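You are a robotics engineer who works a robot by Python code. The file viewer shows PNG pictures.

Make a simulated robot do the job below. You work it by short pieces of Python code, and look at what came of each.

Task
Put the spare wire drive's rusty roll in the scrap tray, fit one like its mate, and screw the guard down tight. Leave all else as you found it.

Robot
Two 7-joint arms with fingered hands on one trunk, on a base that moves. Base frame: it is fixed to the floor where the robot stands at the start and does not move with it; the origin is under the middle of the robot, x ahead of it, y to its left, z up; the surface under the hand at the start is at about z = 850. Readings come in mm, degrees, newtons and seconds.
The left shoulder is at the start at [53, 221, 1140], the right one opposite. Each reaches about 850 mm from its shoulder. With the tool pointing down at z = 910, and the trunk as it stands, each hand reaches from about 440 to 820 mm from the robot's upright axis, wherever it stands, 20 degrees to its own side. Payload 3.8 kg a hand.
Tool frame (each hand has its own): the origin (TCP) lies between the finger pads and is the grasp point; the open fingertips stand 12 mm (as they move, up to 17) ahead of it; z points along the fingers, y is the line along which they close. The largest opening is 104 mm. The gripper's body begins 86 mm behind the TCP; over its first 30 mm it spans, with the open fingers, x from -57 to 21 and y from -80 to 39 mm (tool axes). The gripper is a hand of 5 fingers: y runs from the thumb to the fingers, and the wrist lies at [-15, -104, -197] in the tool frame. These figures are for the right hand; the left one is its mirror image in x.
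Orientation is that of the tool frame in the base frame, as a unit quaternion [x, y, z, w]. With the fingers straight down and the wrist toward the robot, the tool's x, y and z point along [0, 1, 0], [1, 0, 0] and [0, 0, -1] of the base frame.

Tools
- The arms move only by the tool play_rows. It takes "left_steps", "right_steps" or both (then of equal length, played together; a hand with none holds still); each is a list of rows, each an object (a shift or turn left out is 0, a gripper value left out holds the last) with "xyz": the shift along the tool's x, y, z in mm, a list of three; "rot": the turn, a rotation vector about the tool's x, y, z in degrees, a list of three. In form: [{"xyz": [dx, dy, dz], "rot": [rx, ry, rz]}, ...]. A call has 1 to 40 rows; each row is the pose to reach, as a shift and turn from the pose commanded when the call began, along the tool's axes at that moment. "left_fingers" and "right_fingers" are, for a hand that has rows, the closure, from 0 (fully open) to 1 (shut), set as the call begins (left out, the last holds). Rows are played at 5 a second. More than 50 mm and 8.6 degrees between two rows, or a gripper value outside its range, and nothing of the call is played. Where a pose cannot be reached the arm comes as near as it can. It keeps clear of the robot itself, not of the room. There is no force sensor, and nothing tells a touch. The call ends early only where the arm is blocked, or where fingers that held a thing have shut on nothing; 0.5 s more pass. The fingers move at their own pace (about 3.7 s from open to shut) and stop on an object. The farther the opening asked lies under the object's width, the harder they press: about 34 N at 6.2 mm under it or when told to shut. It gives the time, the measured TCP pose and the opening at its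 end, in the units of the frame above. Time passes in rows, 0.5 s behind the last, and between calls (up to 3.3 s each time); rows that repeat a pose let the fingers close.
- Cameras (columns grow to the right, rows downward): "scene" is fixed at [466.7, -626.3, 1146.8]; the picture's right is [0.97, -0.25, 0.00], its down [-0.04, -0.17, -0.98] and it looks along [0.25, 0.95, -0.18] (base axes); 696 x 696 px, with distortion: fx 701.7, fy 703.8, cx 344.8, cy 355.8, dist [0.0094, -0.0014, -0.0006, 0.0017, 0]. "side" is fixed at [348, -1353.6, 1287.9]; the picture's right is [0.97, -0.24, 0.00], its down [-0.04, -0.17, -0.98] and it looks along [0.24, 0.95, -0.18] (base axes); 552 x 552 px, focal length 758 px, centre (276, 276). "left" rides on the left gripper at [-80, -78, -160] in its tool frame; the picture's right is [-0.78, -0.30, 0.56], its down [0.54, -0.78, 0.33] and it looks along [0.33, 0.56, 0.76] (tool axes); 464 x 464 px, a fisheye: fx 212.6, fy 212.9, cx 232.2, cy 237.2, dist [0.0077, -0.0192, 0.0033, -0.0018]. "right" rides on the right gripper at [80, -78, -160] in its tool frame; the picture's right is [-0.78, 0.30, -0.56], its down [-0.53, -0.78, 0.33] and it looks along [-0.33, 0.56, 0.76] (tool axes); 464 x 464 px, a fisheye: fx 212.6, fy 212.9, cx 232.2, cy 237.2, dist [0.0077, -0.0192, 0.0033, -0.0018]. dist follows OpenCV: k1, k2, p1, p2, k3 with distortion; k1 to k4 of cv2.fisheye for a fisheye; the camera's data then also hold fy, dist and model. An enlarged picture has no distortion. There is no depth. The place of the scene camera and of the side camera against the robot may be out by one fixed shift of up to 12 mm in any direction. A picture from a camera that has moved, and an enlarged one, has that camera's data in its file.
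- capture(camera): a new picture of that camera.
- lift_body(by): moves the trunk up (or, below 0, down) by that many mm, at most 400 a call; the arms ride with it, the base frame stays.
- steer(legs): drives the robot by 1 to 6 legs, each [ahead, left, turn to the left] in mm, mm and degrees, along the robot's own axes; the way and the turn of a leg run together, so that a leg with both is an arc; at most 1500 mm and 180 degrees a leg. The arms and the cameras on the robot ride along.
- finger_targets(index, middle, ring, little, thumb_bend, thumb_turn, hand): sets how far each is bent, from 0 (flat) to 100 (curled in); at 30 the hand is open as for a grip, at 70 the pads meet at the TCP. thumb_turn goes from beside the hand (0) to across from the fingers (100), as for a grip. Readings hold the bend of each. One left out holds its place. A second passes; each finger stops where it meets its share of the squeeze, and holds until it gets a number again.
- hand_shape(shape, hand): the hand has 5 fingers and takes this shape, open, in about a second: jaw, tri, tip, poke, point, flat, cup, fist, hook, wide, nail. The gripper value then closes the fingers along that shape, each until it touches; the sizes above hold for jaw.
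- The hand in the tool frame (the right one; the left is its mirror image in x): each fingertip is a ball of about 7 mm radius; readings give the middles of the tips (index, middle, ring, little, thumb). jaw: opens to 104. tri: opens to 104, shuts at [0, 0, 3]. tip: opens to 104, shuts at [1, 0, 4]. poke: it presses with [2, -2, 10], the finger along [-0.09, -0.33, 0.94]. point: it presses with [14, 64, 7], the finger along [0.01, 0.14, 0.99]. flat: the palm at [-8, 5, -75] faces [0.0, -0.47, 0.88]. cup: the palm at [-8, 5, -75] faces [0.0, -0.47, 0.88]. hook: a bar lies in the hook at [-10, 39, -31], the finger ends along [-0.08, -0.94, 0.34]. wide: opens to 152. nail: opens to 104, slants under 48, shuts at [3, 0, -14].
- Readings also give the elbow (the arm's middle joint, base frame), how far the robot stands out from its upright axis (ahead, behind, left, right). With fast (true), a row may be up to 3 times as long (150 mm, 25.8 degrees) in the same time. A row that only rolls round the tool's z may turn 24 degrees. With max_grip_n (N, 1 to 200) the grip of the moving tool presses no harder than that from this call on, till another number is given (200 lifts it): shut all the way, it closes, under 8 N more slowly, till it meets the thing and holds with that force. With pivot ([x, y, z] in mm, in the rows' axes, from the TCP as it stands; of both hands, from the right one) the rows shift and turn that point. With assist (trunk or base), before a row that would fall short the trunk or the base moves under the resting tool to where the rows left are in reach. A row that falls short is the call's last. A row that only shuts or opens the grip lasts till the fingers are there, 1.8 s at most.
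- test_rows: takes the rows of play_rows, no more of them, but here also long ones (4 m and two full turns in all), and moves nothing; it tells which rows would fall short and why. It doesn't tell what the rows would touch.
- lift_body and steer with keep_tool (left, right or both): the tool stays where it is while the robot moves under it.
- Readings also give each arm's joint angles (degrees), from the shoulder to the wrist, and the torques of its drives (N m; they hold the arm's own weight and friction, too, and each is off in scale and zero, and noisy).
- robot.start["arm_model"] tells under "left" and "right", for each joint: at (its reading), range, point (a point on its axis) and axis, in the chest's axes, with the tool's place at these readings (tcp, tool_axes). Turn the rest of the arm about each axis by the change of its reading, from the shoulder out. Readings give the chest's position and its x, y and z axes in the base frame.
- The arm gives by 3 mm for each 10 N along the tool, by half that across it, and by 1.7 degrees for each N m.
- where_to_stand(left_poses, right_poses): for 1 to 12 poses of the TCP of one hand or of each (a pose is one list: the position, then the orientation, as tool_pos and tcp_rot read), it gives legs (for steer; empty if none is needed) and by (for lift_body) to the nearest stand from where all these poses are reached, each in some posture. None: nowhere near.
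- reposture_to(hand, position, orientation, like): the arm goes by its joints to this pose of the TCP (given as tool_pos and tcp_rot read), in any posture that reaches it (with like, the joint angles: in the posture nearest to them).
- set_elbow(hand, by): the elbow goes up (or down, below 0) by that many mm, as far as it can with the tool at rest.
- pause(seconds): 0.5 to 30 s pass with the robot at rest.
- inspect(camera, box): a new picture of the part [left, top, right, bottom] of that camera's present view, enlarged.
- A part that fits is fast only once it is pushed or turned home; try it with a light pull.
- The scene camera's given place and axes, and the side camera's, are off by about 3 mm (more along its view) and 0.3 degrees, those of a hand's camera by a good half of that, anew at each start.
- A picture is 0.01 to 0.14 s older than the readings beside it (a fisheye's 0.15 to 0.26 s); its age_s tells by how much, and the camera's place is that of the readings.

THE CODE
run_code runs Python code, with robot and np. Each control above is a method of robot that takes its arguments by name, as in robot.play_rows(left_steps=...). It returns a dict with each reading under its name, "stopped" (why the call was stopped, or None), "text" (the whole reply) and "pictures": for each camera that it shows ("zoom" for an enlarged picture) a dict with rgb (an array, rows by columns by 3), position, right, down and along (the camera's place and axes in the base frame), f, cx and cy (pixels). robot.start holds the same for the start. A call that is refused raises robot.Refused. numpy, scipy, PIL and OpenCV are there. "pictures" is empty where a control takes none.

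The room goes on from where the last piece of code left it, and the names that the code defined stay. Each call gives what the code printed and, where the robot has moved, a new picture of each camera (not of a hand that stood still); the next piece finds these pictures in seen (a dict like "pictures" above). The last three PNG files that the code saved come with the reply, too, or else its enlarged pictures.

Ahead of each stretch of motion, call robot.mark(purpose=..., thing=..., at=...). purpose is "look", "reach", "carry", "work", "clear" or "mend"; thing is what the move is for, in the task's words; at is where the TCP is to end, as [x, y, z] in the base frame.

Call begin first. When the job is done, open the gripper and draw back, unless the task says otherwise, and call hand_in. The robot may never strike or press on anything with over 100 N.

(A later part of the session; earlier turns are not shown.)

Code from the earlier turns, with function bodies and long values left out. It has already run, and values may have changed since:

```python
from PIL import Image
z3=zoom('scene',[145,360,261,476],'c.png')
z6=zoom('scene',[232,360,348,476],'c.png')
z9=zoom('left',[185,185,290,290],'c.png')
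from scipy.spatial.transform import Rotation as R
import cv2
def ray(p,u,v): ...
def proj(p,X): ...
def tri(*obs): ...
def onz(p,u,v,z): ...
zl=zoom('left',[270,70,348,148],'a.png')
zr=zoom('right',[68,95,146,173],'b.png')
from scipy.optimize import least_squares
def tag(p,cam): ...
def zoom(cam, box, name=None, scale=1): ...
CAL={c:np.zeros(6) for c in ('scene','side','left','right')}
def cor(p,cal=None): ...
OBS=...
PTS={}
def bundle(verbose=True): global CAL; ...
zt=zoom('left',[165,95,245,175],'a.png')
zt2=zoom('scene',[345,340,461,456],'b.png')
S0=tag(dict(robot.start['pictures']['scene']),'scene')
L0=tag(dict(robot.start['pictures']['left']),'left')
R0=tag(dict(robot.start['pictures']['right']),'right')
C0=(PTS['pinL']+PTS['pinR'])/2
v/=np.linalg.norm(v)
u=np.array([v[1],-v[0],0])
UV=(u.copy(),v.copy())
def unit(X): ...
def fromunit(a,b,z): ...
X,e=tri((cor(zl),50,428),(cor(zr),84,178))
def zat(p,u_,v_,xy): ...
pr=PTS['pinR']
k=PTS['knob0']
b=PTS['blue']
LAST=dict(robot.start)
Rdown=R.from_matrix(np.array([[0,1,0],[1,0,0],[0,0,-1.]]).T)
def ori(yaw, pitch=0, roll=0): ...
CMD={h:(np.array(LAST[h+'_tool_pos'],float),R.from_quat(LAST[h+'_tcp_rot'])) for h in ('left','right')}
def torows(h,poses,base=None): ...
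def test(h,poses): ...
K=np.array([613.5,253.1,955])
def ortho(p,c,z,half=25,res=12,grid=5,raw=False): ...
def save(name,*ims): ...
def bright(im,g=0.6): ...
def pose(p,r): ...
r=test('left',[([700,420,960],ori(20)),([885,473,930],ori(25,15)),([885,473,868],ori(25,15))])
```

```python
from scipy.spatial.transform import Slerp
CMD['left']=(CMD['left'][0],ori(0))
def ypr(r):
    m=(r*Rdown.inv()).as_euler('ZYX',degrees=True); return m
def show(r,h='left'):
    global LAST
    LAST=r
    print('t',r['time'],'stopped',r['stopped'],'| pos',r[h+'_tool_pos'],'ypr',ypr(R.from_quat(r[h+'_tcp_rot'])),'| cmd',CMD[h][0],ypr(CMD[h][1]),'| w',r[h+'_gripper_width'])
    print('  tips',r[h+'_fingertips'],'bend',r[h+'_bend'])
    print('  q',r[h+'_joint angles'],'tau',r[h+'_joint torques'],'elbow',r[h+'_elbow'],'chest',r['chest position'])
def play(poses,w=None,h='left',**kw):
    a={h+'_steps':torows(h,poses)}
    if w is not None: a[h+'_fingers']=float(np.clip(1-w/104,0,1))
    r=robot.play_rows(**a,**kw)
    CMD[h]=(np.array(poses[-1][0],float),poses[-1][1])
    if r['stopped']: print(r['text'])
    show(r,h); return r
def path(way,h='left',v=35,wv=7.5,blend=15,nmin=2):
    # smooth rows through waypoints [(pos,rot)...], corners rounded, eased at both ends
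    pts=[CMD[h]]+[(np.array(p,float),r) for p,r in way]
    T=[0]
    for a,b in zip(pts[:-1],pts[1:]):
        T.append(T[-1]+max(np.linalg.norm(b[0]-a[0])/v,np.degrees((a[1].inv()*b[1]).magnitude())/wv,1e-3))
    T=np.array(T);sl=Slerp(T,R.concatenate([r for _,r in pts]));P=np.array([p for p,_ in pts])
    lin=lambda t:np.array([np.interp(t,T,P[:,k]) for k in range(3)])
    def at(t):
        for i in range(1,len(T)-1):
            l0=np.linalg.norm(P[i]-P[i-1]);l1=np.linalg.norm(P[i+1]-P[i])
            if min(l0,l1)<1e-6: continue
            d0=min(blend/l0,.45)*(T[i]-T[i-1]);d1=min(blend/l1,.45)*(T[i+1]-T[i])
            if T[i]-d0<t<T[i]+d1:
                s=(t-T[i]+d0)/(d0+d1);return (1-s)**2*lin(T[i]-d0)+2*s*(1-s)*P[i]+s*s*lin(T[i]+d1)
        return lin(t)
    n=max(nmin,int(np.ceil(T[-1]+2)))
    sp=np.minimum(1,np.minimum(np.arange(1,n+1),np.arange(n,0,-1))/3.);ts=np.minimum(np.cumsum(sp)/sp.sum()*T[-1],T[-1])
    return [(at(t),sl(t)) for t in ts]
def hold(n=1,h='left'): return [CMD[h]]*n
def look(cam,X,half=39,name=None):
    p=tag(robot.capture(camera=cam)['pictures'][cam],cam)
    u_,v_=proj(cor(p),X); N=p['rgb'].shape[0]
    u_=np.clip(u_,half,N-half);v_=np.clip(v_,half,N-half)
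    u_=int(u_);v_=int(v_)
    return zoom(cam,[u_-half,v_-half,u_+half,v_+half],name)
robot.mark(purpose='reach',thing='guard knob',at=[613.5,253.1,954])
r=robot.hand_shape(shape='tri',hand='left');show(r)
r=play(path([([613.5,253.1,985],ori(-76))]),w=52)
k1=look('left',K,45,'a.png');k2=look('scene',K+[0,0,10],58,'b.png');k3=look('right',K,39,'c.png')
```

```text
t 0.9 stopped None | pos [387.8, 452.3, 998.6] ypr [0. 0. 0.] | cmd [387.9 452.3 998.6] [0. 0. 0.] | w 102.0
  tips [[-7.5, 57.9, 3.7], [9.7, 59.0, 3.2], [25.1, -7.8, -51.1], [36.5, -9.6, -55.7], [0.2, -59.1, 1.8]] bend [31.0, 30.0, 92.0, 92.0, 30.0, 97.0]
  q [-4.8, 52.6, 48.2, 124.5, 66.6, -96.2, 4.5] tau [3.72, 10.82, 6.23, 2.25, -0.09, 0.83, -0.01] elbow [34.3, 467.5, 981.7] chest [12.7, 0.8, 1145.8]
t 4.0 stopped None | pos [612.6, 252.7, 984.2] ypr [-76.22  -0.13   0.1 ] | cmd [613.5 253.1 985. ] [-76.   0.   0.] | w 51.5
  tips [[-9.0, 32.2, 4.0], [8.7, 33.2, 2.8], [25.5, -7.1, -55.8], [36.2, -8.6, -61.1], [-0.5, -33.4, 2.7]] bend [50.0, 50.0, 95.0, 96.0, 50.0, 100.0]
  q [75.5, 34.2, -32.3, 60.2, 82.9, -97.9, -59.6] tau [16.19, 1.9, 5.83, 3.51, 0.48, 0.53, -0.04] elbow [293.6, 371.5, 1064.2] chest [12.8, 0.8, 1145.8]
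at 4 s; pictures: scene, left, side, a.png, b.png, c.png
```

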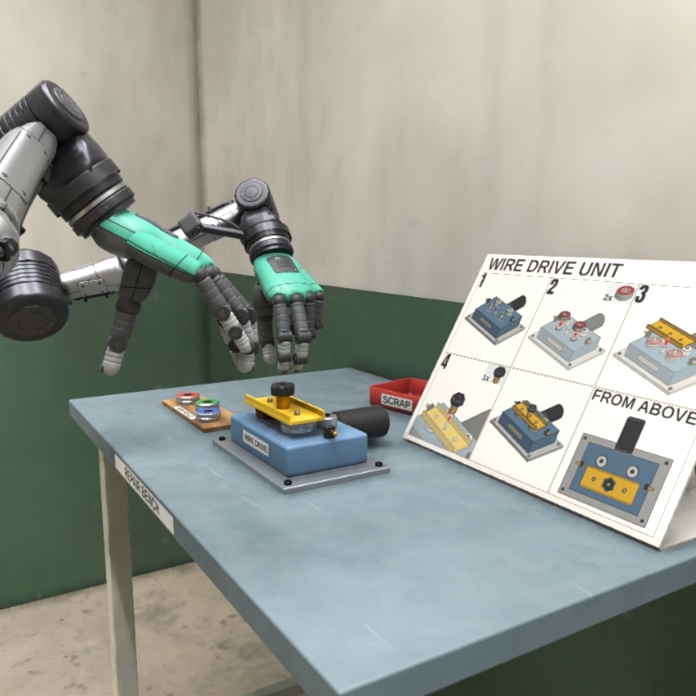

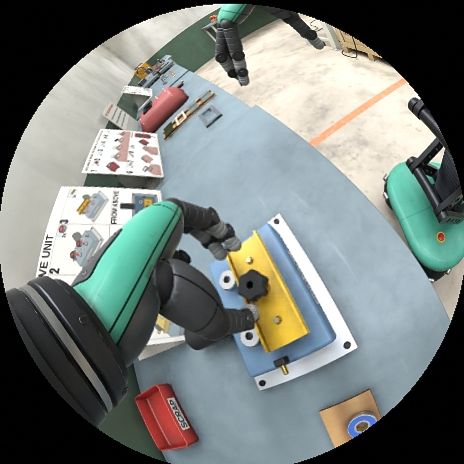

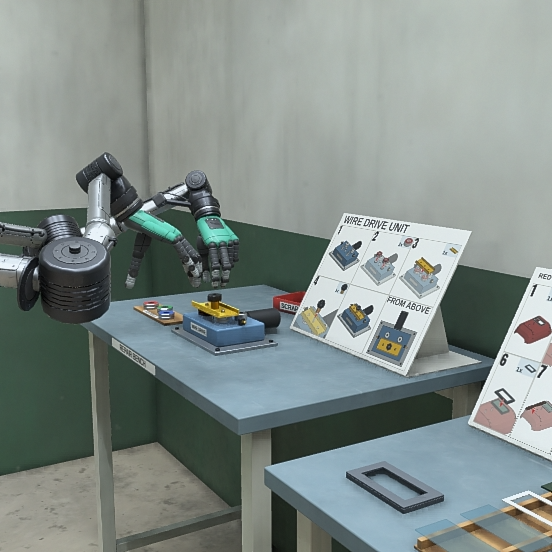

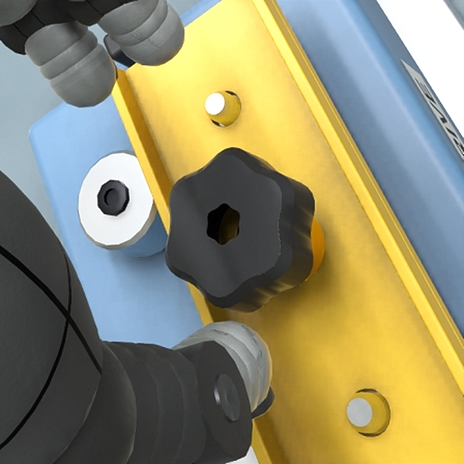

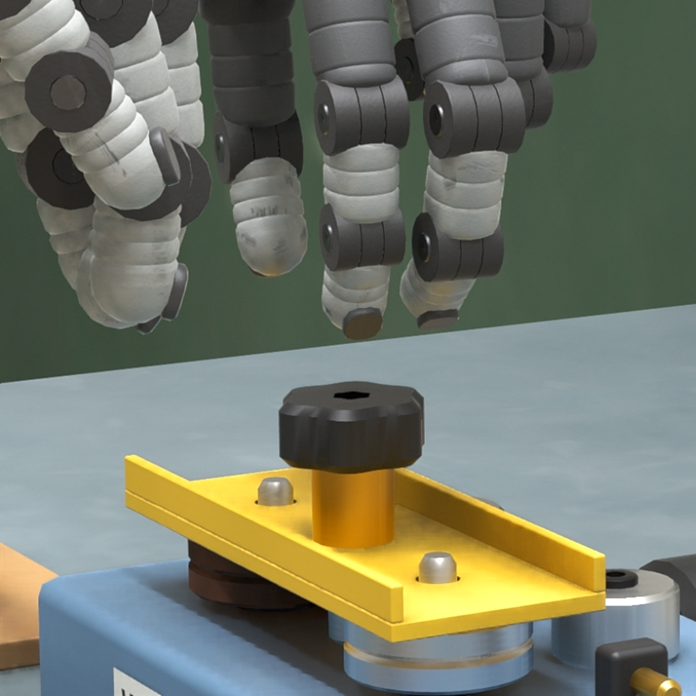

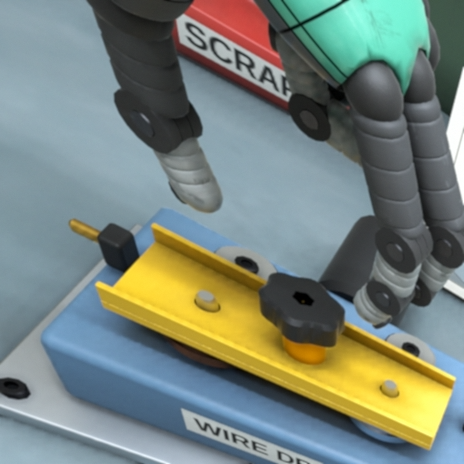

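```python
def meas(r=None,h='left'):
    r=r or LAST; return np.array(r[h+'_tool_pos'],float),R.from_quat(r[h+'_tcp_rot'])
def tipsW(r=None,h='left'):
    r=r or LAST; p,q=meas(r,h); return p+q.apply(np.array(r[h+'_fingertips']))
def draw(p,pts=(),balls=(),circles=(),lines=(),s=2,raw=False,crop=None):
    q=p if raw else cor(p)
    im=cv2.resize(np.asarray(p['rgb']).astype(np.uint8),None,fx=s,fy=s,interpolation=cv2.INTER_CUBIC)
    f=lambda uv:tuple(int(round(((a+.5)*s-.5))) for a in uv)
    for X in pts: cv2.drawMarker(im,f(proj(q,X)),(255,0,0),cv2.MARKER_CROSS,11,1)
    th=np.linspace(0,2*np.pi,48)
    for X,rad in balls:
        d=X-q['position'];d/=np.linalg.norm(d);a=np.cross(d,[0.1,0.2,1]);a/=np.linalg.norm(a);b=np.cross(d,a)
        cv2.polylines(im,[np.array([f(x) for x in proj(q,X+rad*(np.outer(np.cos(th),a)+np.outer(np.sin(th),b)))])],True,(0,255,0),1,cv2.LINE_AA)
    for X,rad in circles:
        cv2.polylines(im,[np.array([f(x) for x in proj(q,np.array(X)+rad*np.stack([np.cos(th),np.sin(th),0*th],1))])],True,(255,0,255),1,cv2.LINE_AA)
    for L in lines:
        cv2.polylines(im,[np.array([f(x) for x in proj(q,np.array(L))])],False,(255,0,0),1,cv2.LINE_AA)
    if crop: im=im[crop[1]*s:crop[3]*s,crop[0]*s:crop[2]*s]
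    return im
T=tipsW();B=[(T[i],7) for i in (0,1,4)];P3=[PTS[n] for n in('knob0','pinL','pinR')]
save('a.png',draw(k1,P3,B));save('b.png',draw(k2,P3,B+[(x,7) for x in tipsW(h='right')],crop=(50,100,600,620)));save('c.png',draw(k3,P3,B))
```

```text
at 4 s; pictures: a.png, b.png, c.png
```

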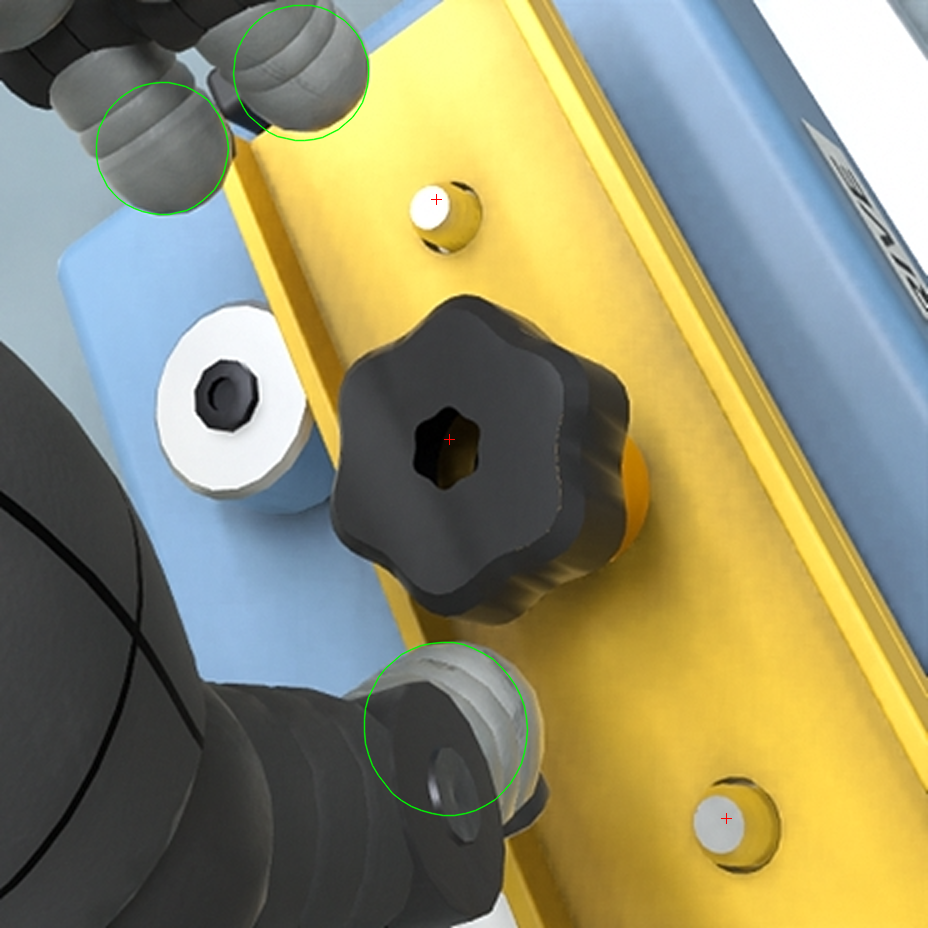

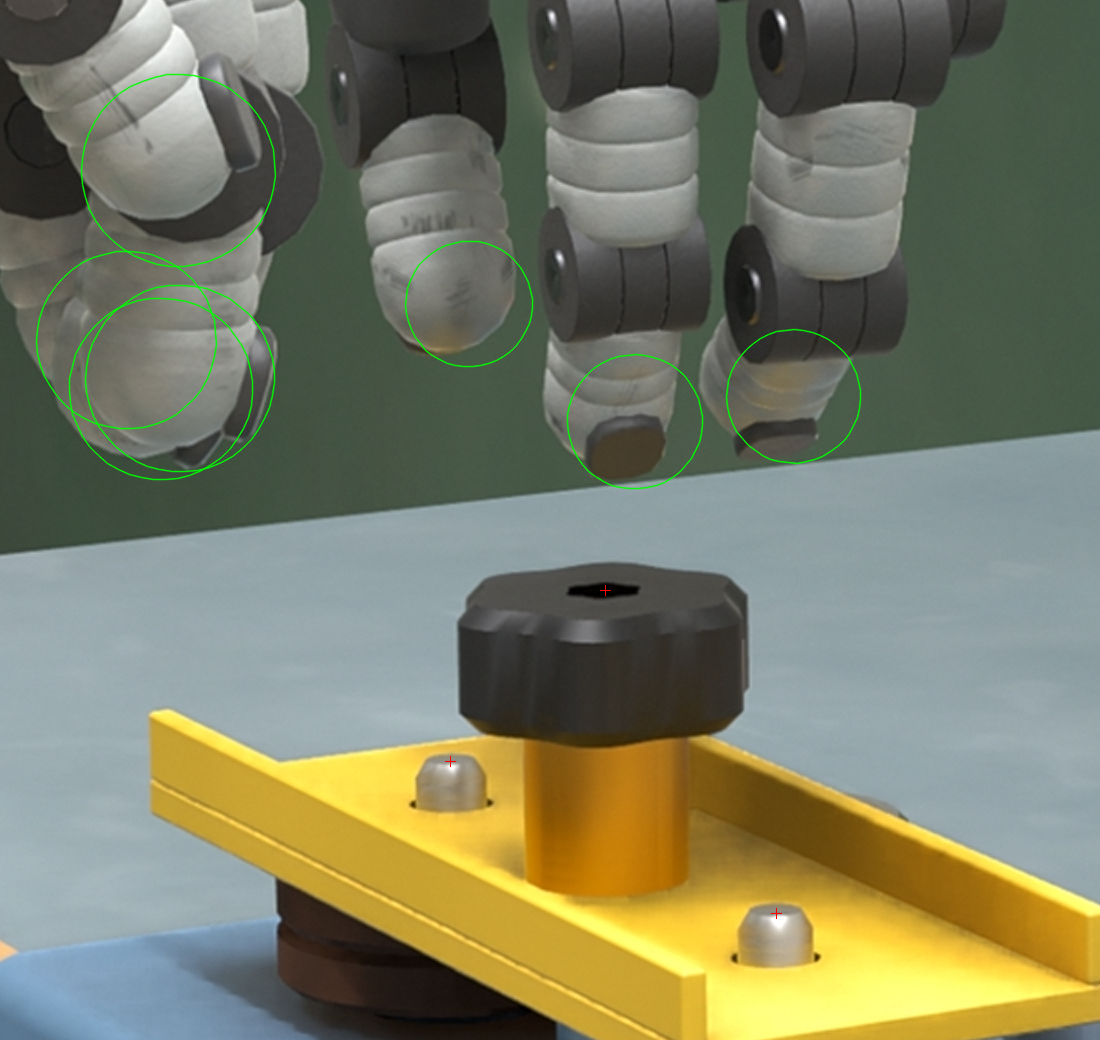

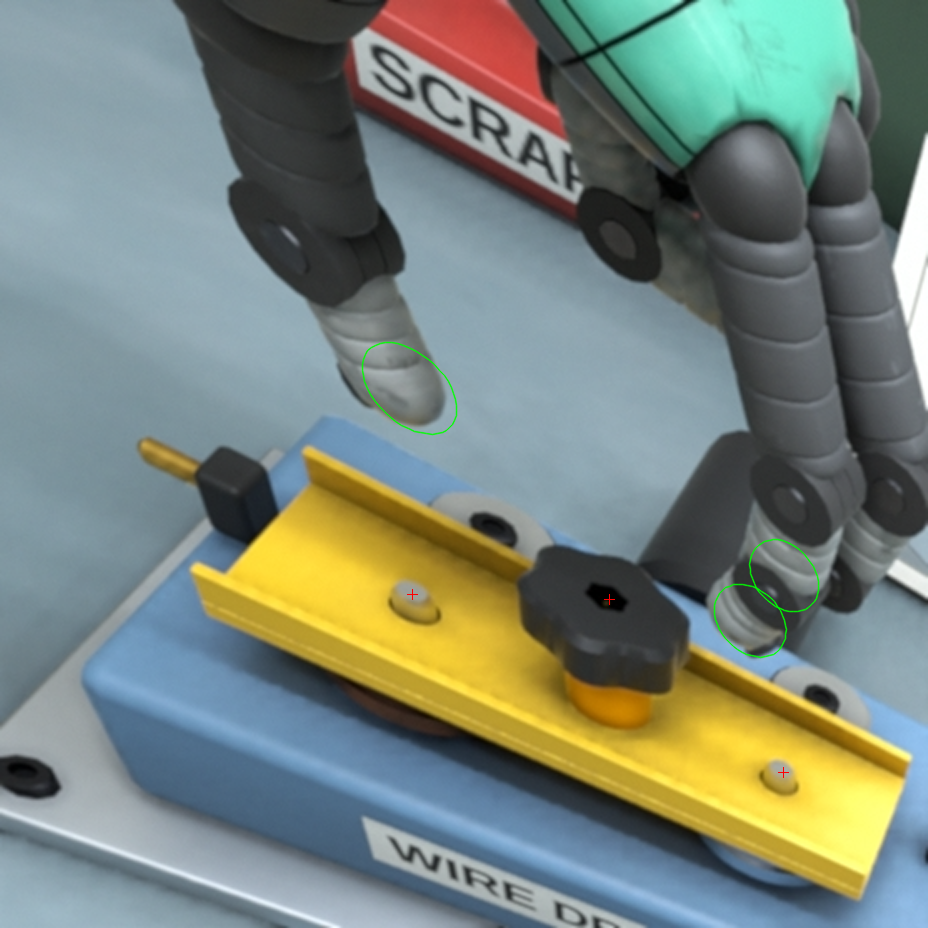

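```python
KNOWN={}
def bundle(verbose=True):
    global CAL
    names=list(OBS); cams=['scene','side','left','right']
    x0=np.concatenate([CAL[c] for c in cams]+[KNOWN[n][0] if n in KNOWN else tri(*[(cor(p),u,v) for p,u,v in OBS[n]])[0] for n in names])
    sig={'scene':[6,6,6,.3,.3,.3],'side':[6,6,6,.3,.3,.3],'left':[1.2,1.2,1.8,.17,.17,.17],'right':[2.5,2.5,3,.25,.25,.25]}
    def res(x,det=False):
        cal={c:x[6*i:6*i+6] for i,c in enumerate(cams)}
        r=[cal[c]/np.array(sig[c]) for c in cams]; out={}; cache={}
        for i,n in enumerate(names):
            X=x[24+3*i:27+3*i]; e=[]
            if n in KNOWN: r.append((X-KNOWN[n][0])/KNOWN[n][1])
            for p,u,v in OBS[n]:
                if id(p) not in cache: cache[id(p)]=cor(p,cal)
                o,d=ray(cache[id(p)],u,v); w=X-o; m=w-d*(w@d)
                sg=0.3 if p['cam']=='scene' else 0.5 if p['cam']=='side' else 0.0018*np.linalg.norm(w)
                r.append(m/sg); e.append(np.linalg.norm(m))
            out[n]=(X,np.array(e))
        return out if det else np.concatenate(r)
    s=least_squares(res,x0,loss='soft_l1',f_scale=2)
    CAL={c:s.x[6*i:6*i+6] for i,c in enumerate(cams)}
    for n,(X,e) in res(s.x,True).items():
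        PTS[n]=X
        if verbose: print(n,X,e,(X-KNOWN[n][0]) if n in KNOWN else '')
    print(CAL)
OBS['knob0'].append((k1,223,223.7));OBS['pinR'].append((k1,214.7,103.3));OBS['pinL'].append((k1,359.3,412))
OBS['th1']=[(k2,271.5,241.5),(k3,201.5,192)];KNOWN['th1']=(T[4],.6)
OBS['in1']=[(k2,355.5,301),(k1,152.5,33.5)];KNOWN['in1']=(T[0],.6)
OBS['mi1']=[(k2,434,288.5),(k1,83,75)];KNOWN['mi1']=(T[1],.6)
bundle()
k4=zoom('left',[235,305,365,435],'a.png',2)
k5=zoom('left',[215,190,305,280],'b.png',2)
```

```text
knob0 [616.16 253.17 952.79] [0.05 0.36 0.52 0.11 0.13] 
pinL [604.66 291.72 925.47] [0.16 0.34 0.47 0.33 0.09] 
pinR [627.52 214.59 925.75] [0.1  0.1  0.44 0.19 0.23] 
gNLt [573.16 310.69 928.27] [0.13 0.24 0.44 0.23] 
gNRt [611.41 180.81 928.23] [0.13 0.65 0.69 1.04] 
gNRb [611.45 181.22 917.56] [0.19 0.91 0.46] 
gFRt [659.26 195.69 928.76] [0.03 0.64 1.13 0.31] 
gFLt [620.33 324.82 929.26] [0.21 0.25] 
s1 [601.74 140.52 861.85] [0.06 0.68 0.2  0.33] 
s2 [542.28 340.36 861.06] [0.12 0.27 0.38 0.17 0.21] 
blue [530.85 456.91 871.24] [0.01 0.03] 
green [533.32 520.39 870.54] [0.05 0.28] 
red [503.86 579.24 870.79] [0.05 0.28] 
woodNR [520.38 408.05 856.66] [0.18 0.95] 
th1 [603.97 284.83 981.59] [0.12 0.41] [-0.2  -0.18  0.16]
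in1 [611.57 219.06 980.27] [0.03 0.08] [ 0.03 -0.21  0.01]
mi1 [628.98 222.83 981.38] [0.06 0.14] [ 0.01  0.3  -0.1 ]
{'scene': array([ 4.86, -1.56, -6.55,  0.05,  0.03,  0.02]), 'side': array([ 3.27, -2.08,  0.08, -0.17,  0.03,  0.1 ]), 'left': array([-0.33, -0.6 ,  4.21, -0.01, -0.09, -0.03]), 'right': array([-0.63,  0.74, -1.93,  0.04, -0.04,  0.14])}
at 4 s; pictures: a.png, b.png
```

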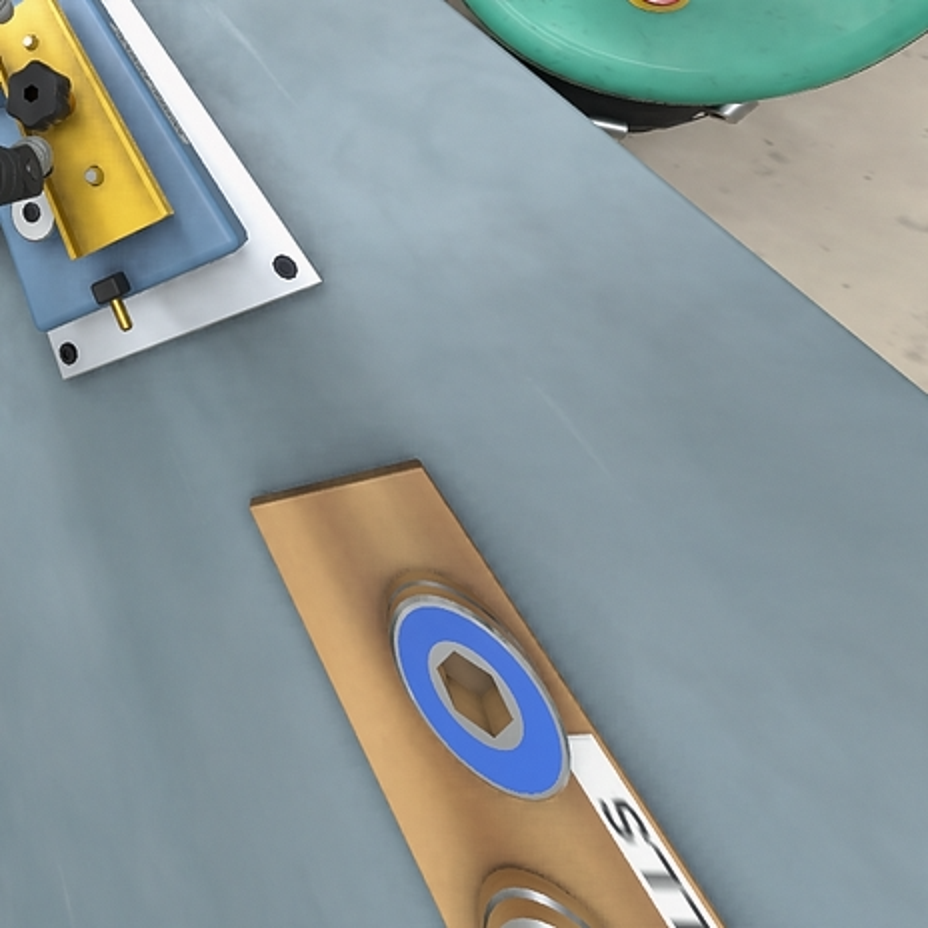

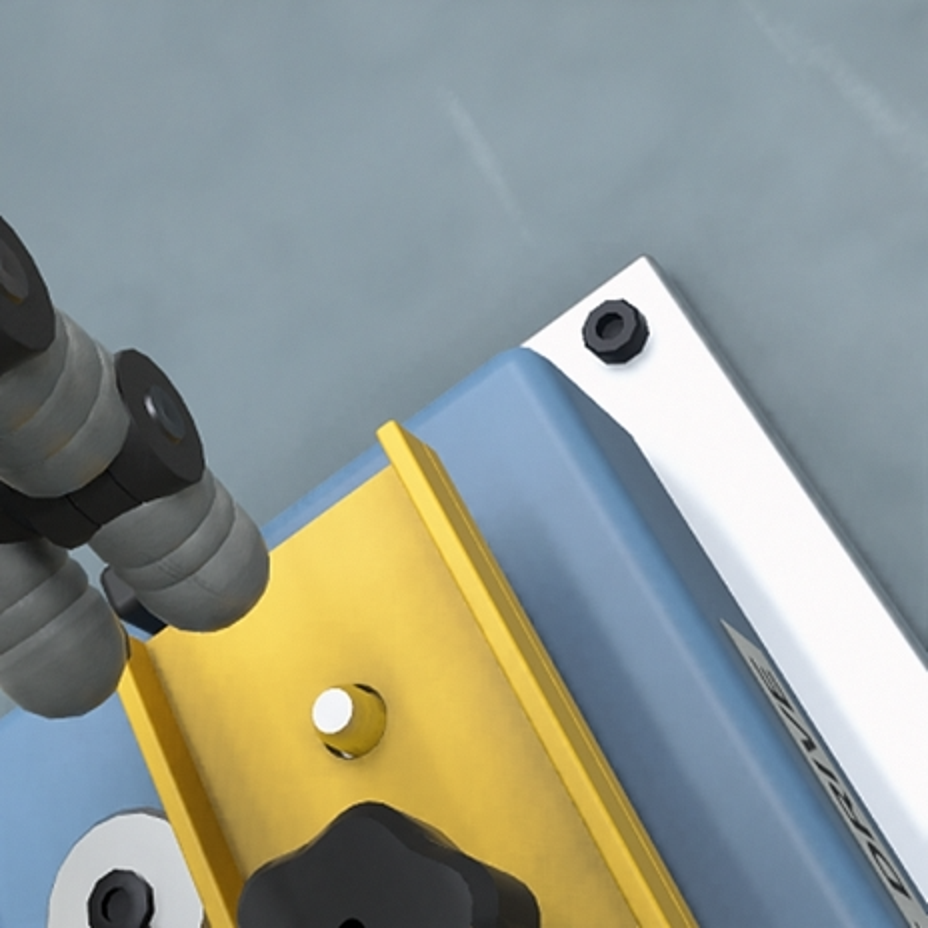

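```python
OBS['s1'].append((k5,304.3,162.3));OBS['s2'].append((k4,143,134));OBS['blue'].append((k4,237.8,347.3));OBS['woodNR'].append((k4,211.3,233.3))
bundle()
K=PTS['knob0'].copy()
save('c.png',bright(ortho(k1,K,K[2])))
G=np.array([K[0]+.4,K[1]+.2,K[2]-3.2])
robot.mark(purpose='reach',thing='guard knob',at=list(G))
r=play(path([(G,ori(-76))],v=15),w=40)
r=play(hold(2),w=0,max_grip_n=30)
k6=look('left',K,45,'a.png');k7=look('scene',K+[0,0,0],58,'b.png')
```

```text
knob0 [616.01 253.07 952.81] [0.04 0.49 0.49 0.1  0.08] 
pinL [604.43 291.56 925.57] [0.1  0.51 0.51 0.31 0.13] 
pinR [627.37 214.45 925.71] [0.11 0.27 0.44 0.17 0.26] 
gNLt [572.83 310.53 928.39] [0.1  0.22 0.42 0.24] 
gNRt [611.28 180.5  928.2 ] [0.12 0.55 0.7  1.02] 
gNRb [611.31 180.92 917.55] [0.2 0.9 0.5] 
gFRt [659.11 195.36 928.72] [0.04 0.52 1.04 0.34] 
gFLt [619.94 324.59 929.33] [0.13 0.15] 
s1 [601.59 139.92 861.92] [0.08 0.78 0.39 0.25 0.49] 
s2 [541.77 340.01 861.31] [0.11 0.3  0.41 0.18 0.35 0.15] 
blue [530.06 456.26 871.76] [0.07 0.18 0.34] 
green [532.49 519.39 871.21] [0.07 0.38] 
red [502.93 577.73 871.69] [0.08 0.47] 
woodNR [519.66 407.41 857.12] [0.23 0.78 0.29] 
th1 [603.83 284.83 981.64] [0.16 0.44] [-0.33 -0.18  0.22]
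in1 [611.52 219.08 980.24] [0.03 0.08] [-0.01 -0.2  -0.02]
mi1 [628.92 222.81 981.34] [0.04 0.12] [-0.04  0.29 -0.15]
{'scene': array([ 6.65, -0.72, -7.14,  0.09, -0.08,  0.1 ]), 'side': array([ 4.9 , -1.38, -0.82, -0.15, -0.02,  0.15]), 'left': array([-0.68, -0.35,  4.72,  0.05,  0.04, -0.  ]), 'right': array([-0.21,  1.12, -2.54,  0.03, -0.02,  0.12])}
t 5.5 stopped None | pos [615.3, 255.4, 949.1] ypr [-76.11  -0.11  -0.01] | cmd [616.41 253.27 949.61] [-76.   0.   0.] | w 39.8
  tips [[-9.1, 27.0, 3.7], [9.1, 27.0, 4.4], [25.5, -7.1, -55.8], [37.3, -8.3, -61.9], [0.6, -27.9, 2.6]] bend [55.0, 54.0, 95.0, 96.0, 55.0, 100.0]
  q [72.4, 33.8, -32.4, 59.1, 82.1, -94.9, -62.3] tau [16.02, 1.96, 5.86, 4.1, 0.55, 0.49, -0.03] elbow [289.7, 373.2, 1049.4] chest [12.8, 0.8, 1145.8]
t 7.2 stopped None | pos [615.5, 255.2, 948.9] ypr [-76.22  -0.23  -0.03] | cmd [616.41 253.27 949.61] [-76.   0.   0.] | w 23.3
  tips [[-8.0, 19.8, 4.3], [8.6, 18.5, 4.1], [25.0, -8.4, -62.5], [35.5, -8.5, -67.0], [0.5, -19.9, 2.7]] bend [61.0, 61.0, 100.0, 100.0, 61.0, 100.0]
  q [72.4, 33.8, -32.4, 59.1, 82.1, -94.9, -62.4] tau [16.64, 2.38, 5.78, 3.89, 0.54, 0.16, 0.04] elbow [292.3, 368.5, 1050.5] chest [13.0, 0.7, 1145.8]
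at 7 s; pictures: scene, left, side, c.png, a.png, b.png
```

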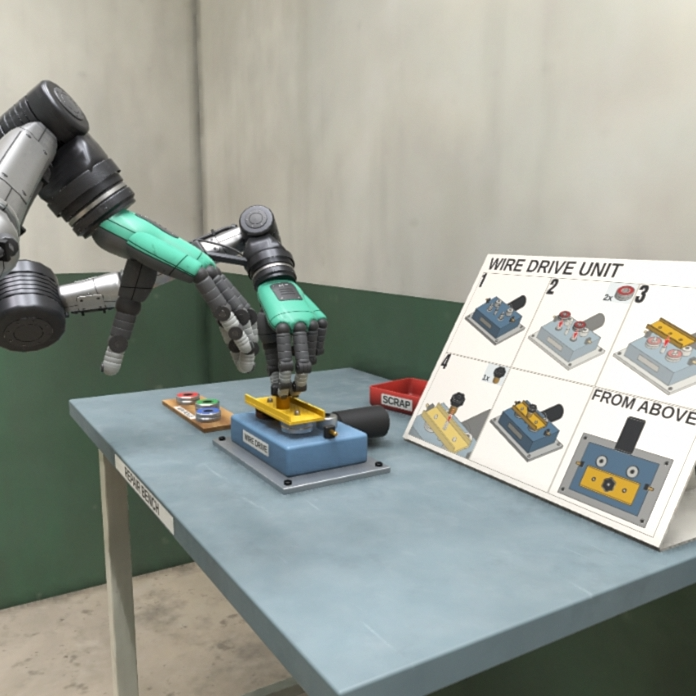

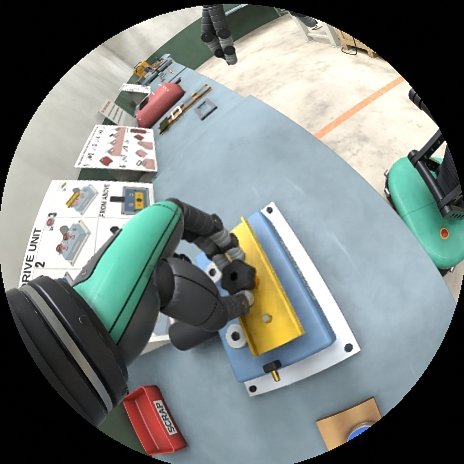

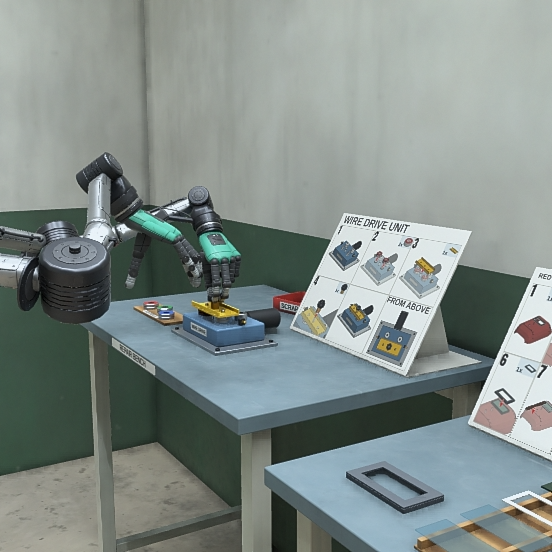

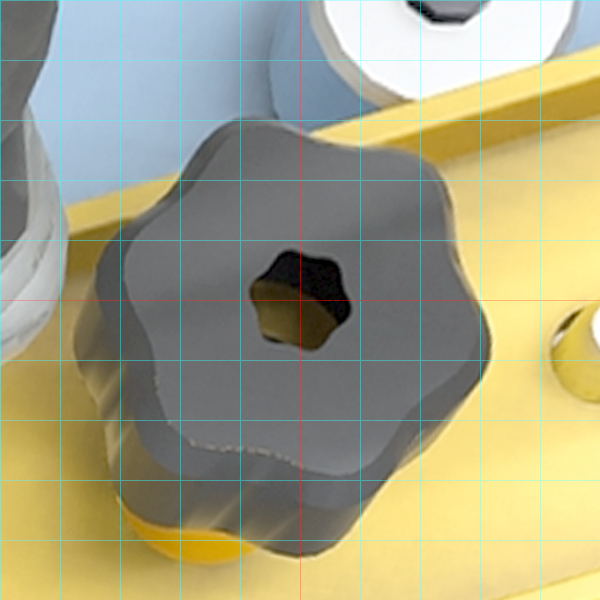

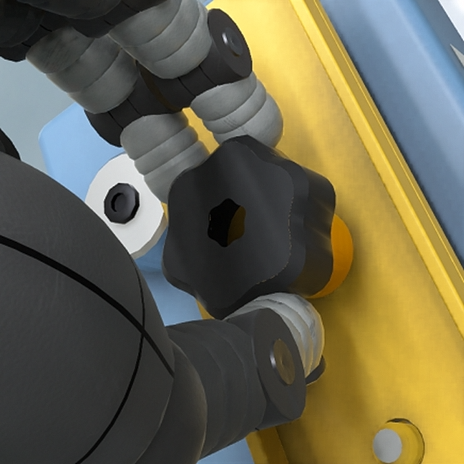

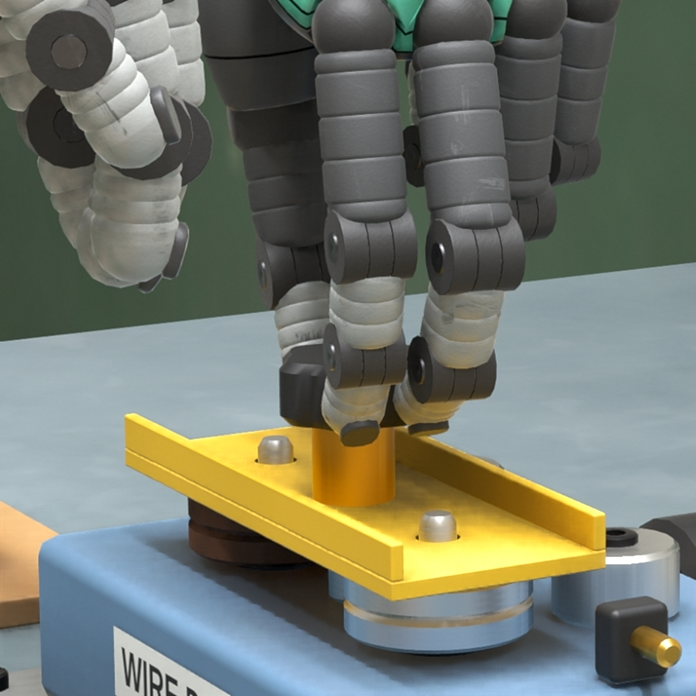

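```python
T=tipsW();B=[(T[i],7) for i in (0,1,4)];P3=[PTS[n] for n in('knob0','pinL','pinR')]
save('a.png',bright(draw(k6,P3,B),.8));save('b.png',draw(k7,P3,B,crop=(150,250,550,620)))
def intool(X,r=None):
    p,q=meas(r);return q.inv().apply(np.array(X)-p)
X=onz(cor(k6),227,223,K[2]);print(X,intool(X),intool(K))
print(onz(cor(k6),388,445,PTS['pinL'][2]),PTS['pinL'])
print(LAST['text'])
```

```text
[617.34 253.24 952.81] [ 1.31  2.36 -3.9 ] [-0.02  2.2  -3.9 ]
[605.64 291.76 925.57] [604.43 291.56 925.57]
time: 7.2
left_tool_pos: [615.5, 255.2, 948.9]
left_tcp_rot: [0.993, 0.12, 0.0, 0.002]
left_gripper_width: 23.3
left_shape: tri
left_bend: [61.0, 61.0, 100.0, 100.0, 61.0, 100.0]
left_fingertips: [[-8.0, 19.8, 4.3], [8.6, 18.5, 4.1], [25.0, -8.4, -62.5], [35.5, -8.5, -67.0], [0.5, -19.9, 2.7]]
left_joint angles: [72.4, 33.8, -32.4, 59.1, 82.1, -94.9, -62.4]
left_joint torques: [16.64, 2.38, 5.78, 3.89, 0.54, 0.16, 0.04]
left_elbow: [292.3, 368.5, 1050.5]
right_tool_pos: [480.1, 17.5, 1030.7]
right_tcp_rot: [0.707, 0.707, 0.0, -0.001]
right_gripper_width: 103.7
right_shape: jaw
right_bend: [30.0, 30.0, 30.0, 30.0, 30.0, 97.0]
right_fingertips: [[5.6, 58.2, 2.9], [-10.7, 59.0, 3.8], [-28.2, 58.5, -0.3], [-42.7, 57.1, -18.5], [-0.1, -59.3, 1.8]]
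right_joint angles: [87.6, 20.2, -64.6, 110.5, -131.5, 107.2, -106.7]
right_joint torques: [15.57, 0.11, 5.07, 0.11, -0.38, -0.4, -0.19]
right_elbow: [337.6, -296.8, 1093.2]
left joints allow a turn about the tool's z of: [30.0, -200.0]
trunk travel left (down, up): [-218.0, 238.0]
robot x, y, heading: [1.6, 0.2, 0.2]
stands out: [682.0, 316.0, 439.0, 359.0]
chest position: [13.0, 0.7, 1145.8]
chest axes: [[0.9888, -0.0001, -0.1494], [0.0001, 1.0, 0.0], [0.1494, 0.0, 0.9888]]
at 7 s; pictures: a.png, b.png
```

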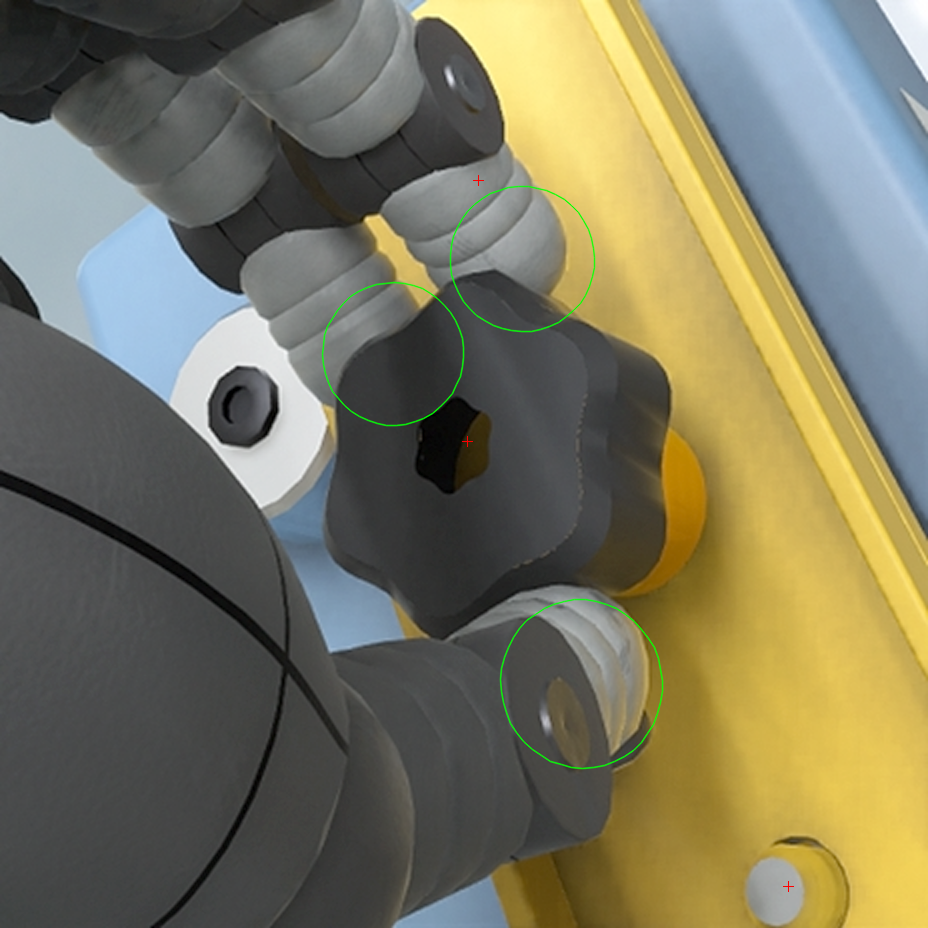

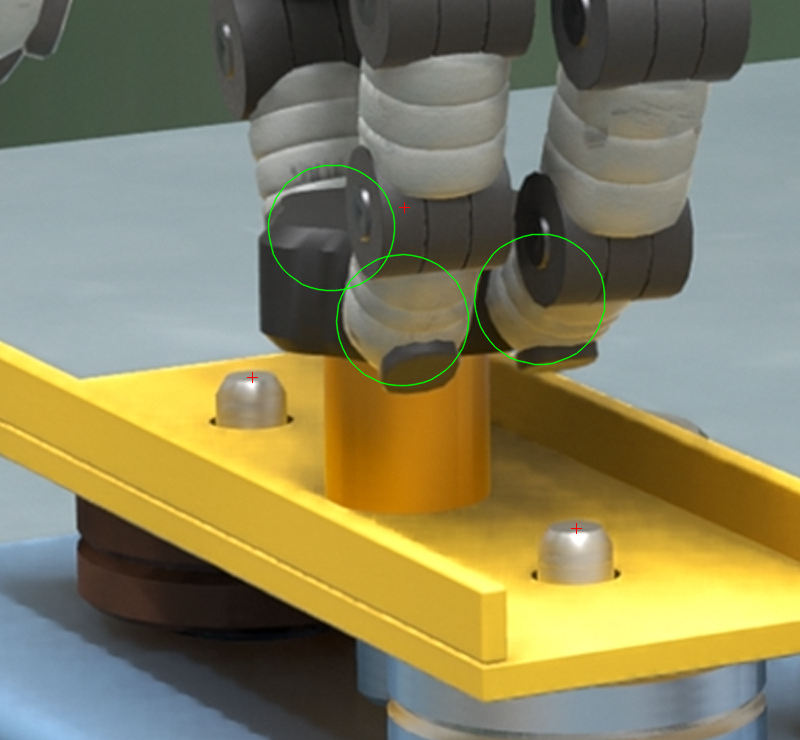

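```python
def turn(a0,a1,p0,p1,step=18):
    n=int(np.ceil(abs(a1-a0)/step+2))
    sp=np.minimum(1,np.minimum(np.arange(1,n+1),np.arange(n,0,-1))/3.);s=np.cumsum(sp)/sp.sum()
    p0=np.array(p0,float);p1=np.array(p1,float)
    return [(p0+(p1-p0)*t,ori(a0+(a1-a0)*t)) for t in s]
SB=[224,338,340,454]
sk0=zoom('scene',SB)
robot.mark(purpose='work',thing='guard knob',at=list(G+[0,0,1.5]))
r=play(turn(-76,104,G,G+[0,0,1.5],15),max_grip_n=200)
print(r.get("left joints allow a turn about the tool's z of"))
k8=look('left',K,45,'a.png');sk1=zoom('scene',SB,'b.png');k9=look('right',K,39,'c.png')
```

```text
t 10.5 stopped None | pos [612.0, 251.0, 950.1] ypr [103.78  -0.11  -0.01] | cmd [616.41 253.27 951.11] [104.   0.   0.] | w 18.8
  tips [[-9.3, 18.5, 3.7], [8.1, 16.3, 3.9], [25.3, -3.4, -66.3], [36.6, -6.0, -71.5], [1.0, -18.9, 2.7]] bend [61.0, 63.0, 100.0, 100.0, 62.0, 100.0]
  q [100.6, 22.2, -92.3, 55.8, 65.6, -116.1, 131.0] tau [20.85, 1.95, 6.6, -1.7, -2.46, 1.57, 0.53] elbow [334.5, 304.7, 1145.9] chest [12.6, -0.9, 1144.3]
[210.0, -20.0]
at 11 s; pictures: scene, left, side, a.png, b.png, c.png
```

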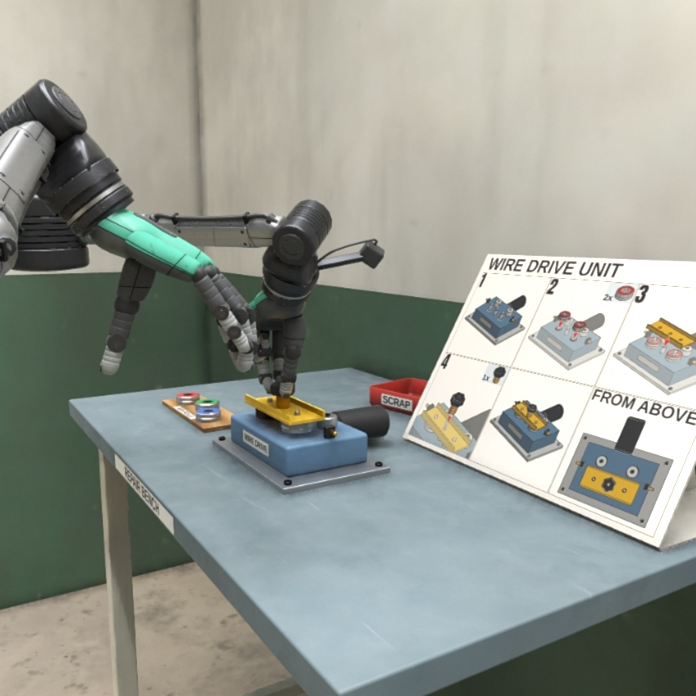

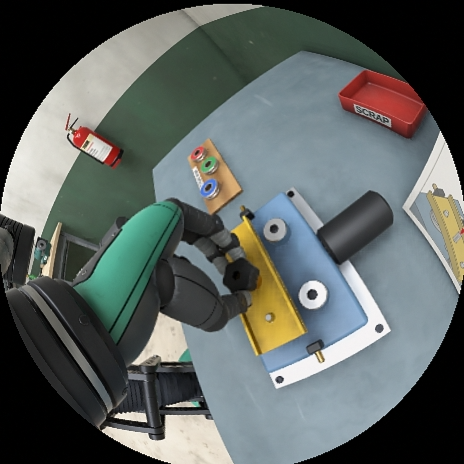

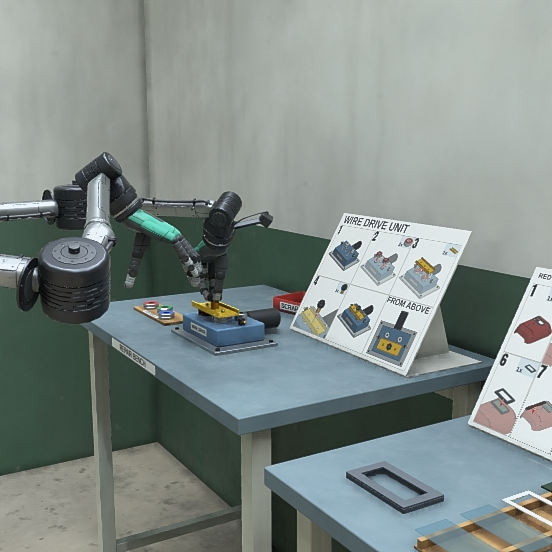

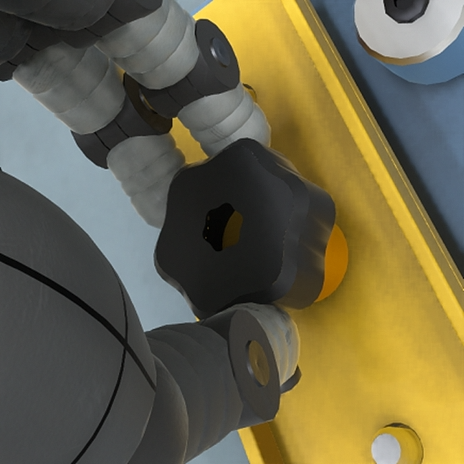

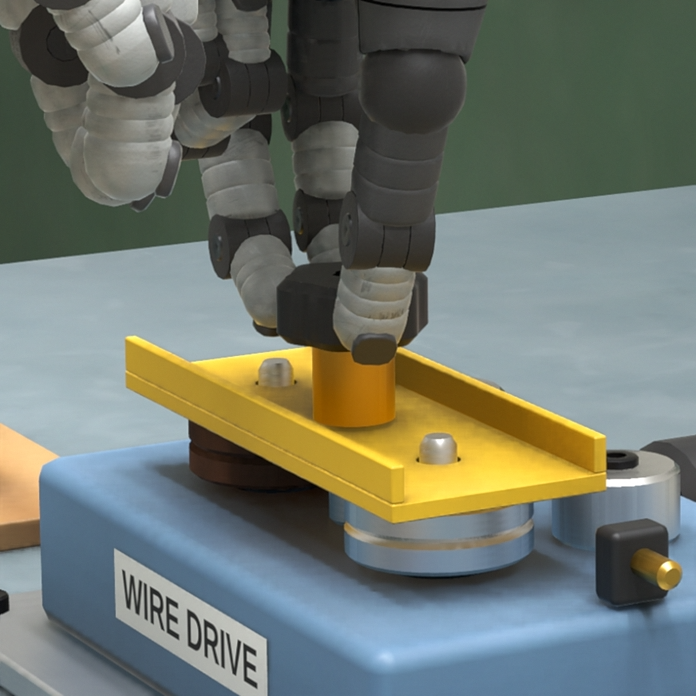

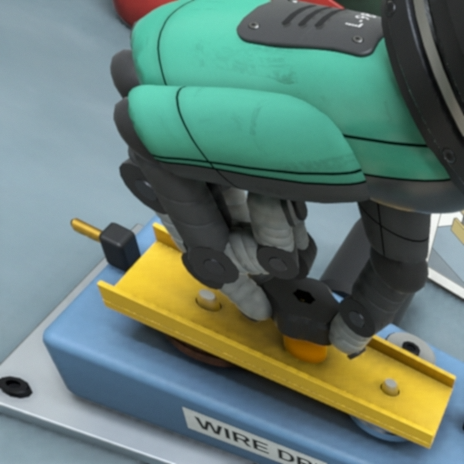

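```python
T=tipsW();B=[(T[i],7) for i in (0,1,4)];P3=[PTS[n] for n in('knob0','pinL','pinR')]
X=onz(cor(k8),223,227,K[2]+1);print(X,intool(X),intool(K))
print(onz(cor(k8),386,448,PTS['pinR'][2]),PTS['pinR'])
def crop(p,b,s=3): return cv2.resize(np.asarray(p['rgb']).astype(np.uint8)[b[1]:b[3],b[0]:b[2]],None,fx=s,fy=s,interpolation=cv2.INTER_CUBIC)
save('a.png',bright(crop(sk0,(240,230,480,480)),.8),bright(crop(sk1,(240,230,480,480)),.8))
k10=zoom('left',[170,125,260,215],'b.png',2)
k11=zoom('left',[255,270,395,410],'c.png',2)
R104=LAST
```

```text
[614.74 252.66 953.81] [-3.06  0.96 -3.71] [-4.38  1.06 -2.71]
[626.04 214.77 925.71] [627.37 214.45 925.71]
at 11 s; pictures: a.png, b.png, c.png
```

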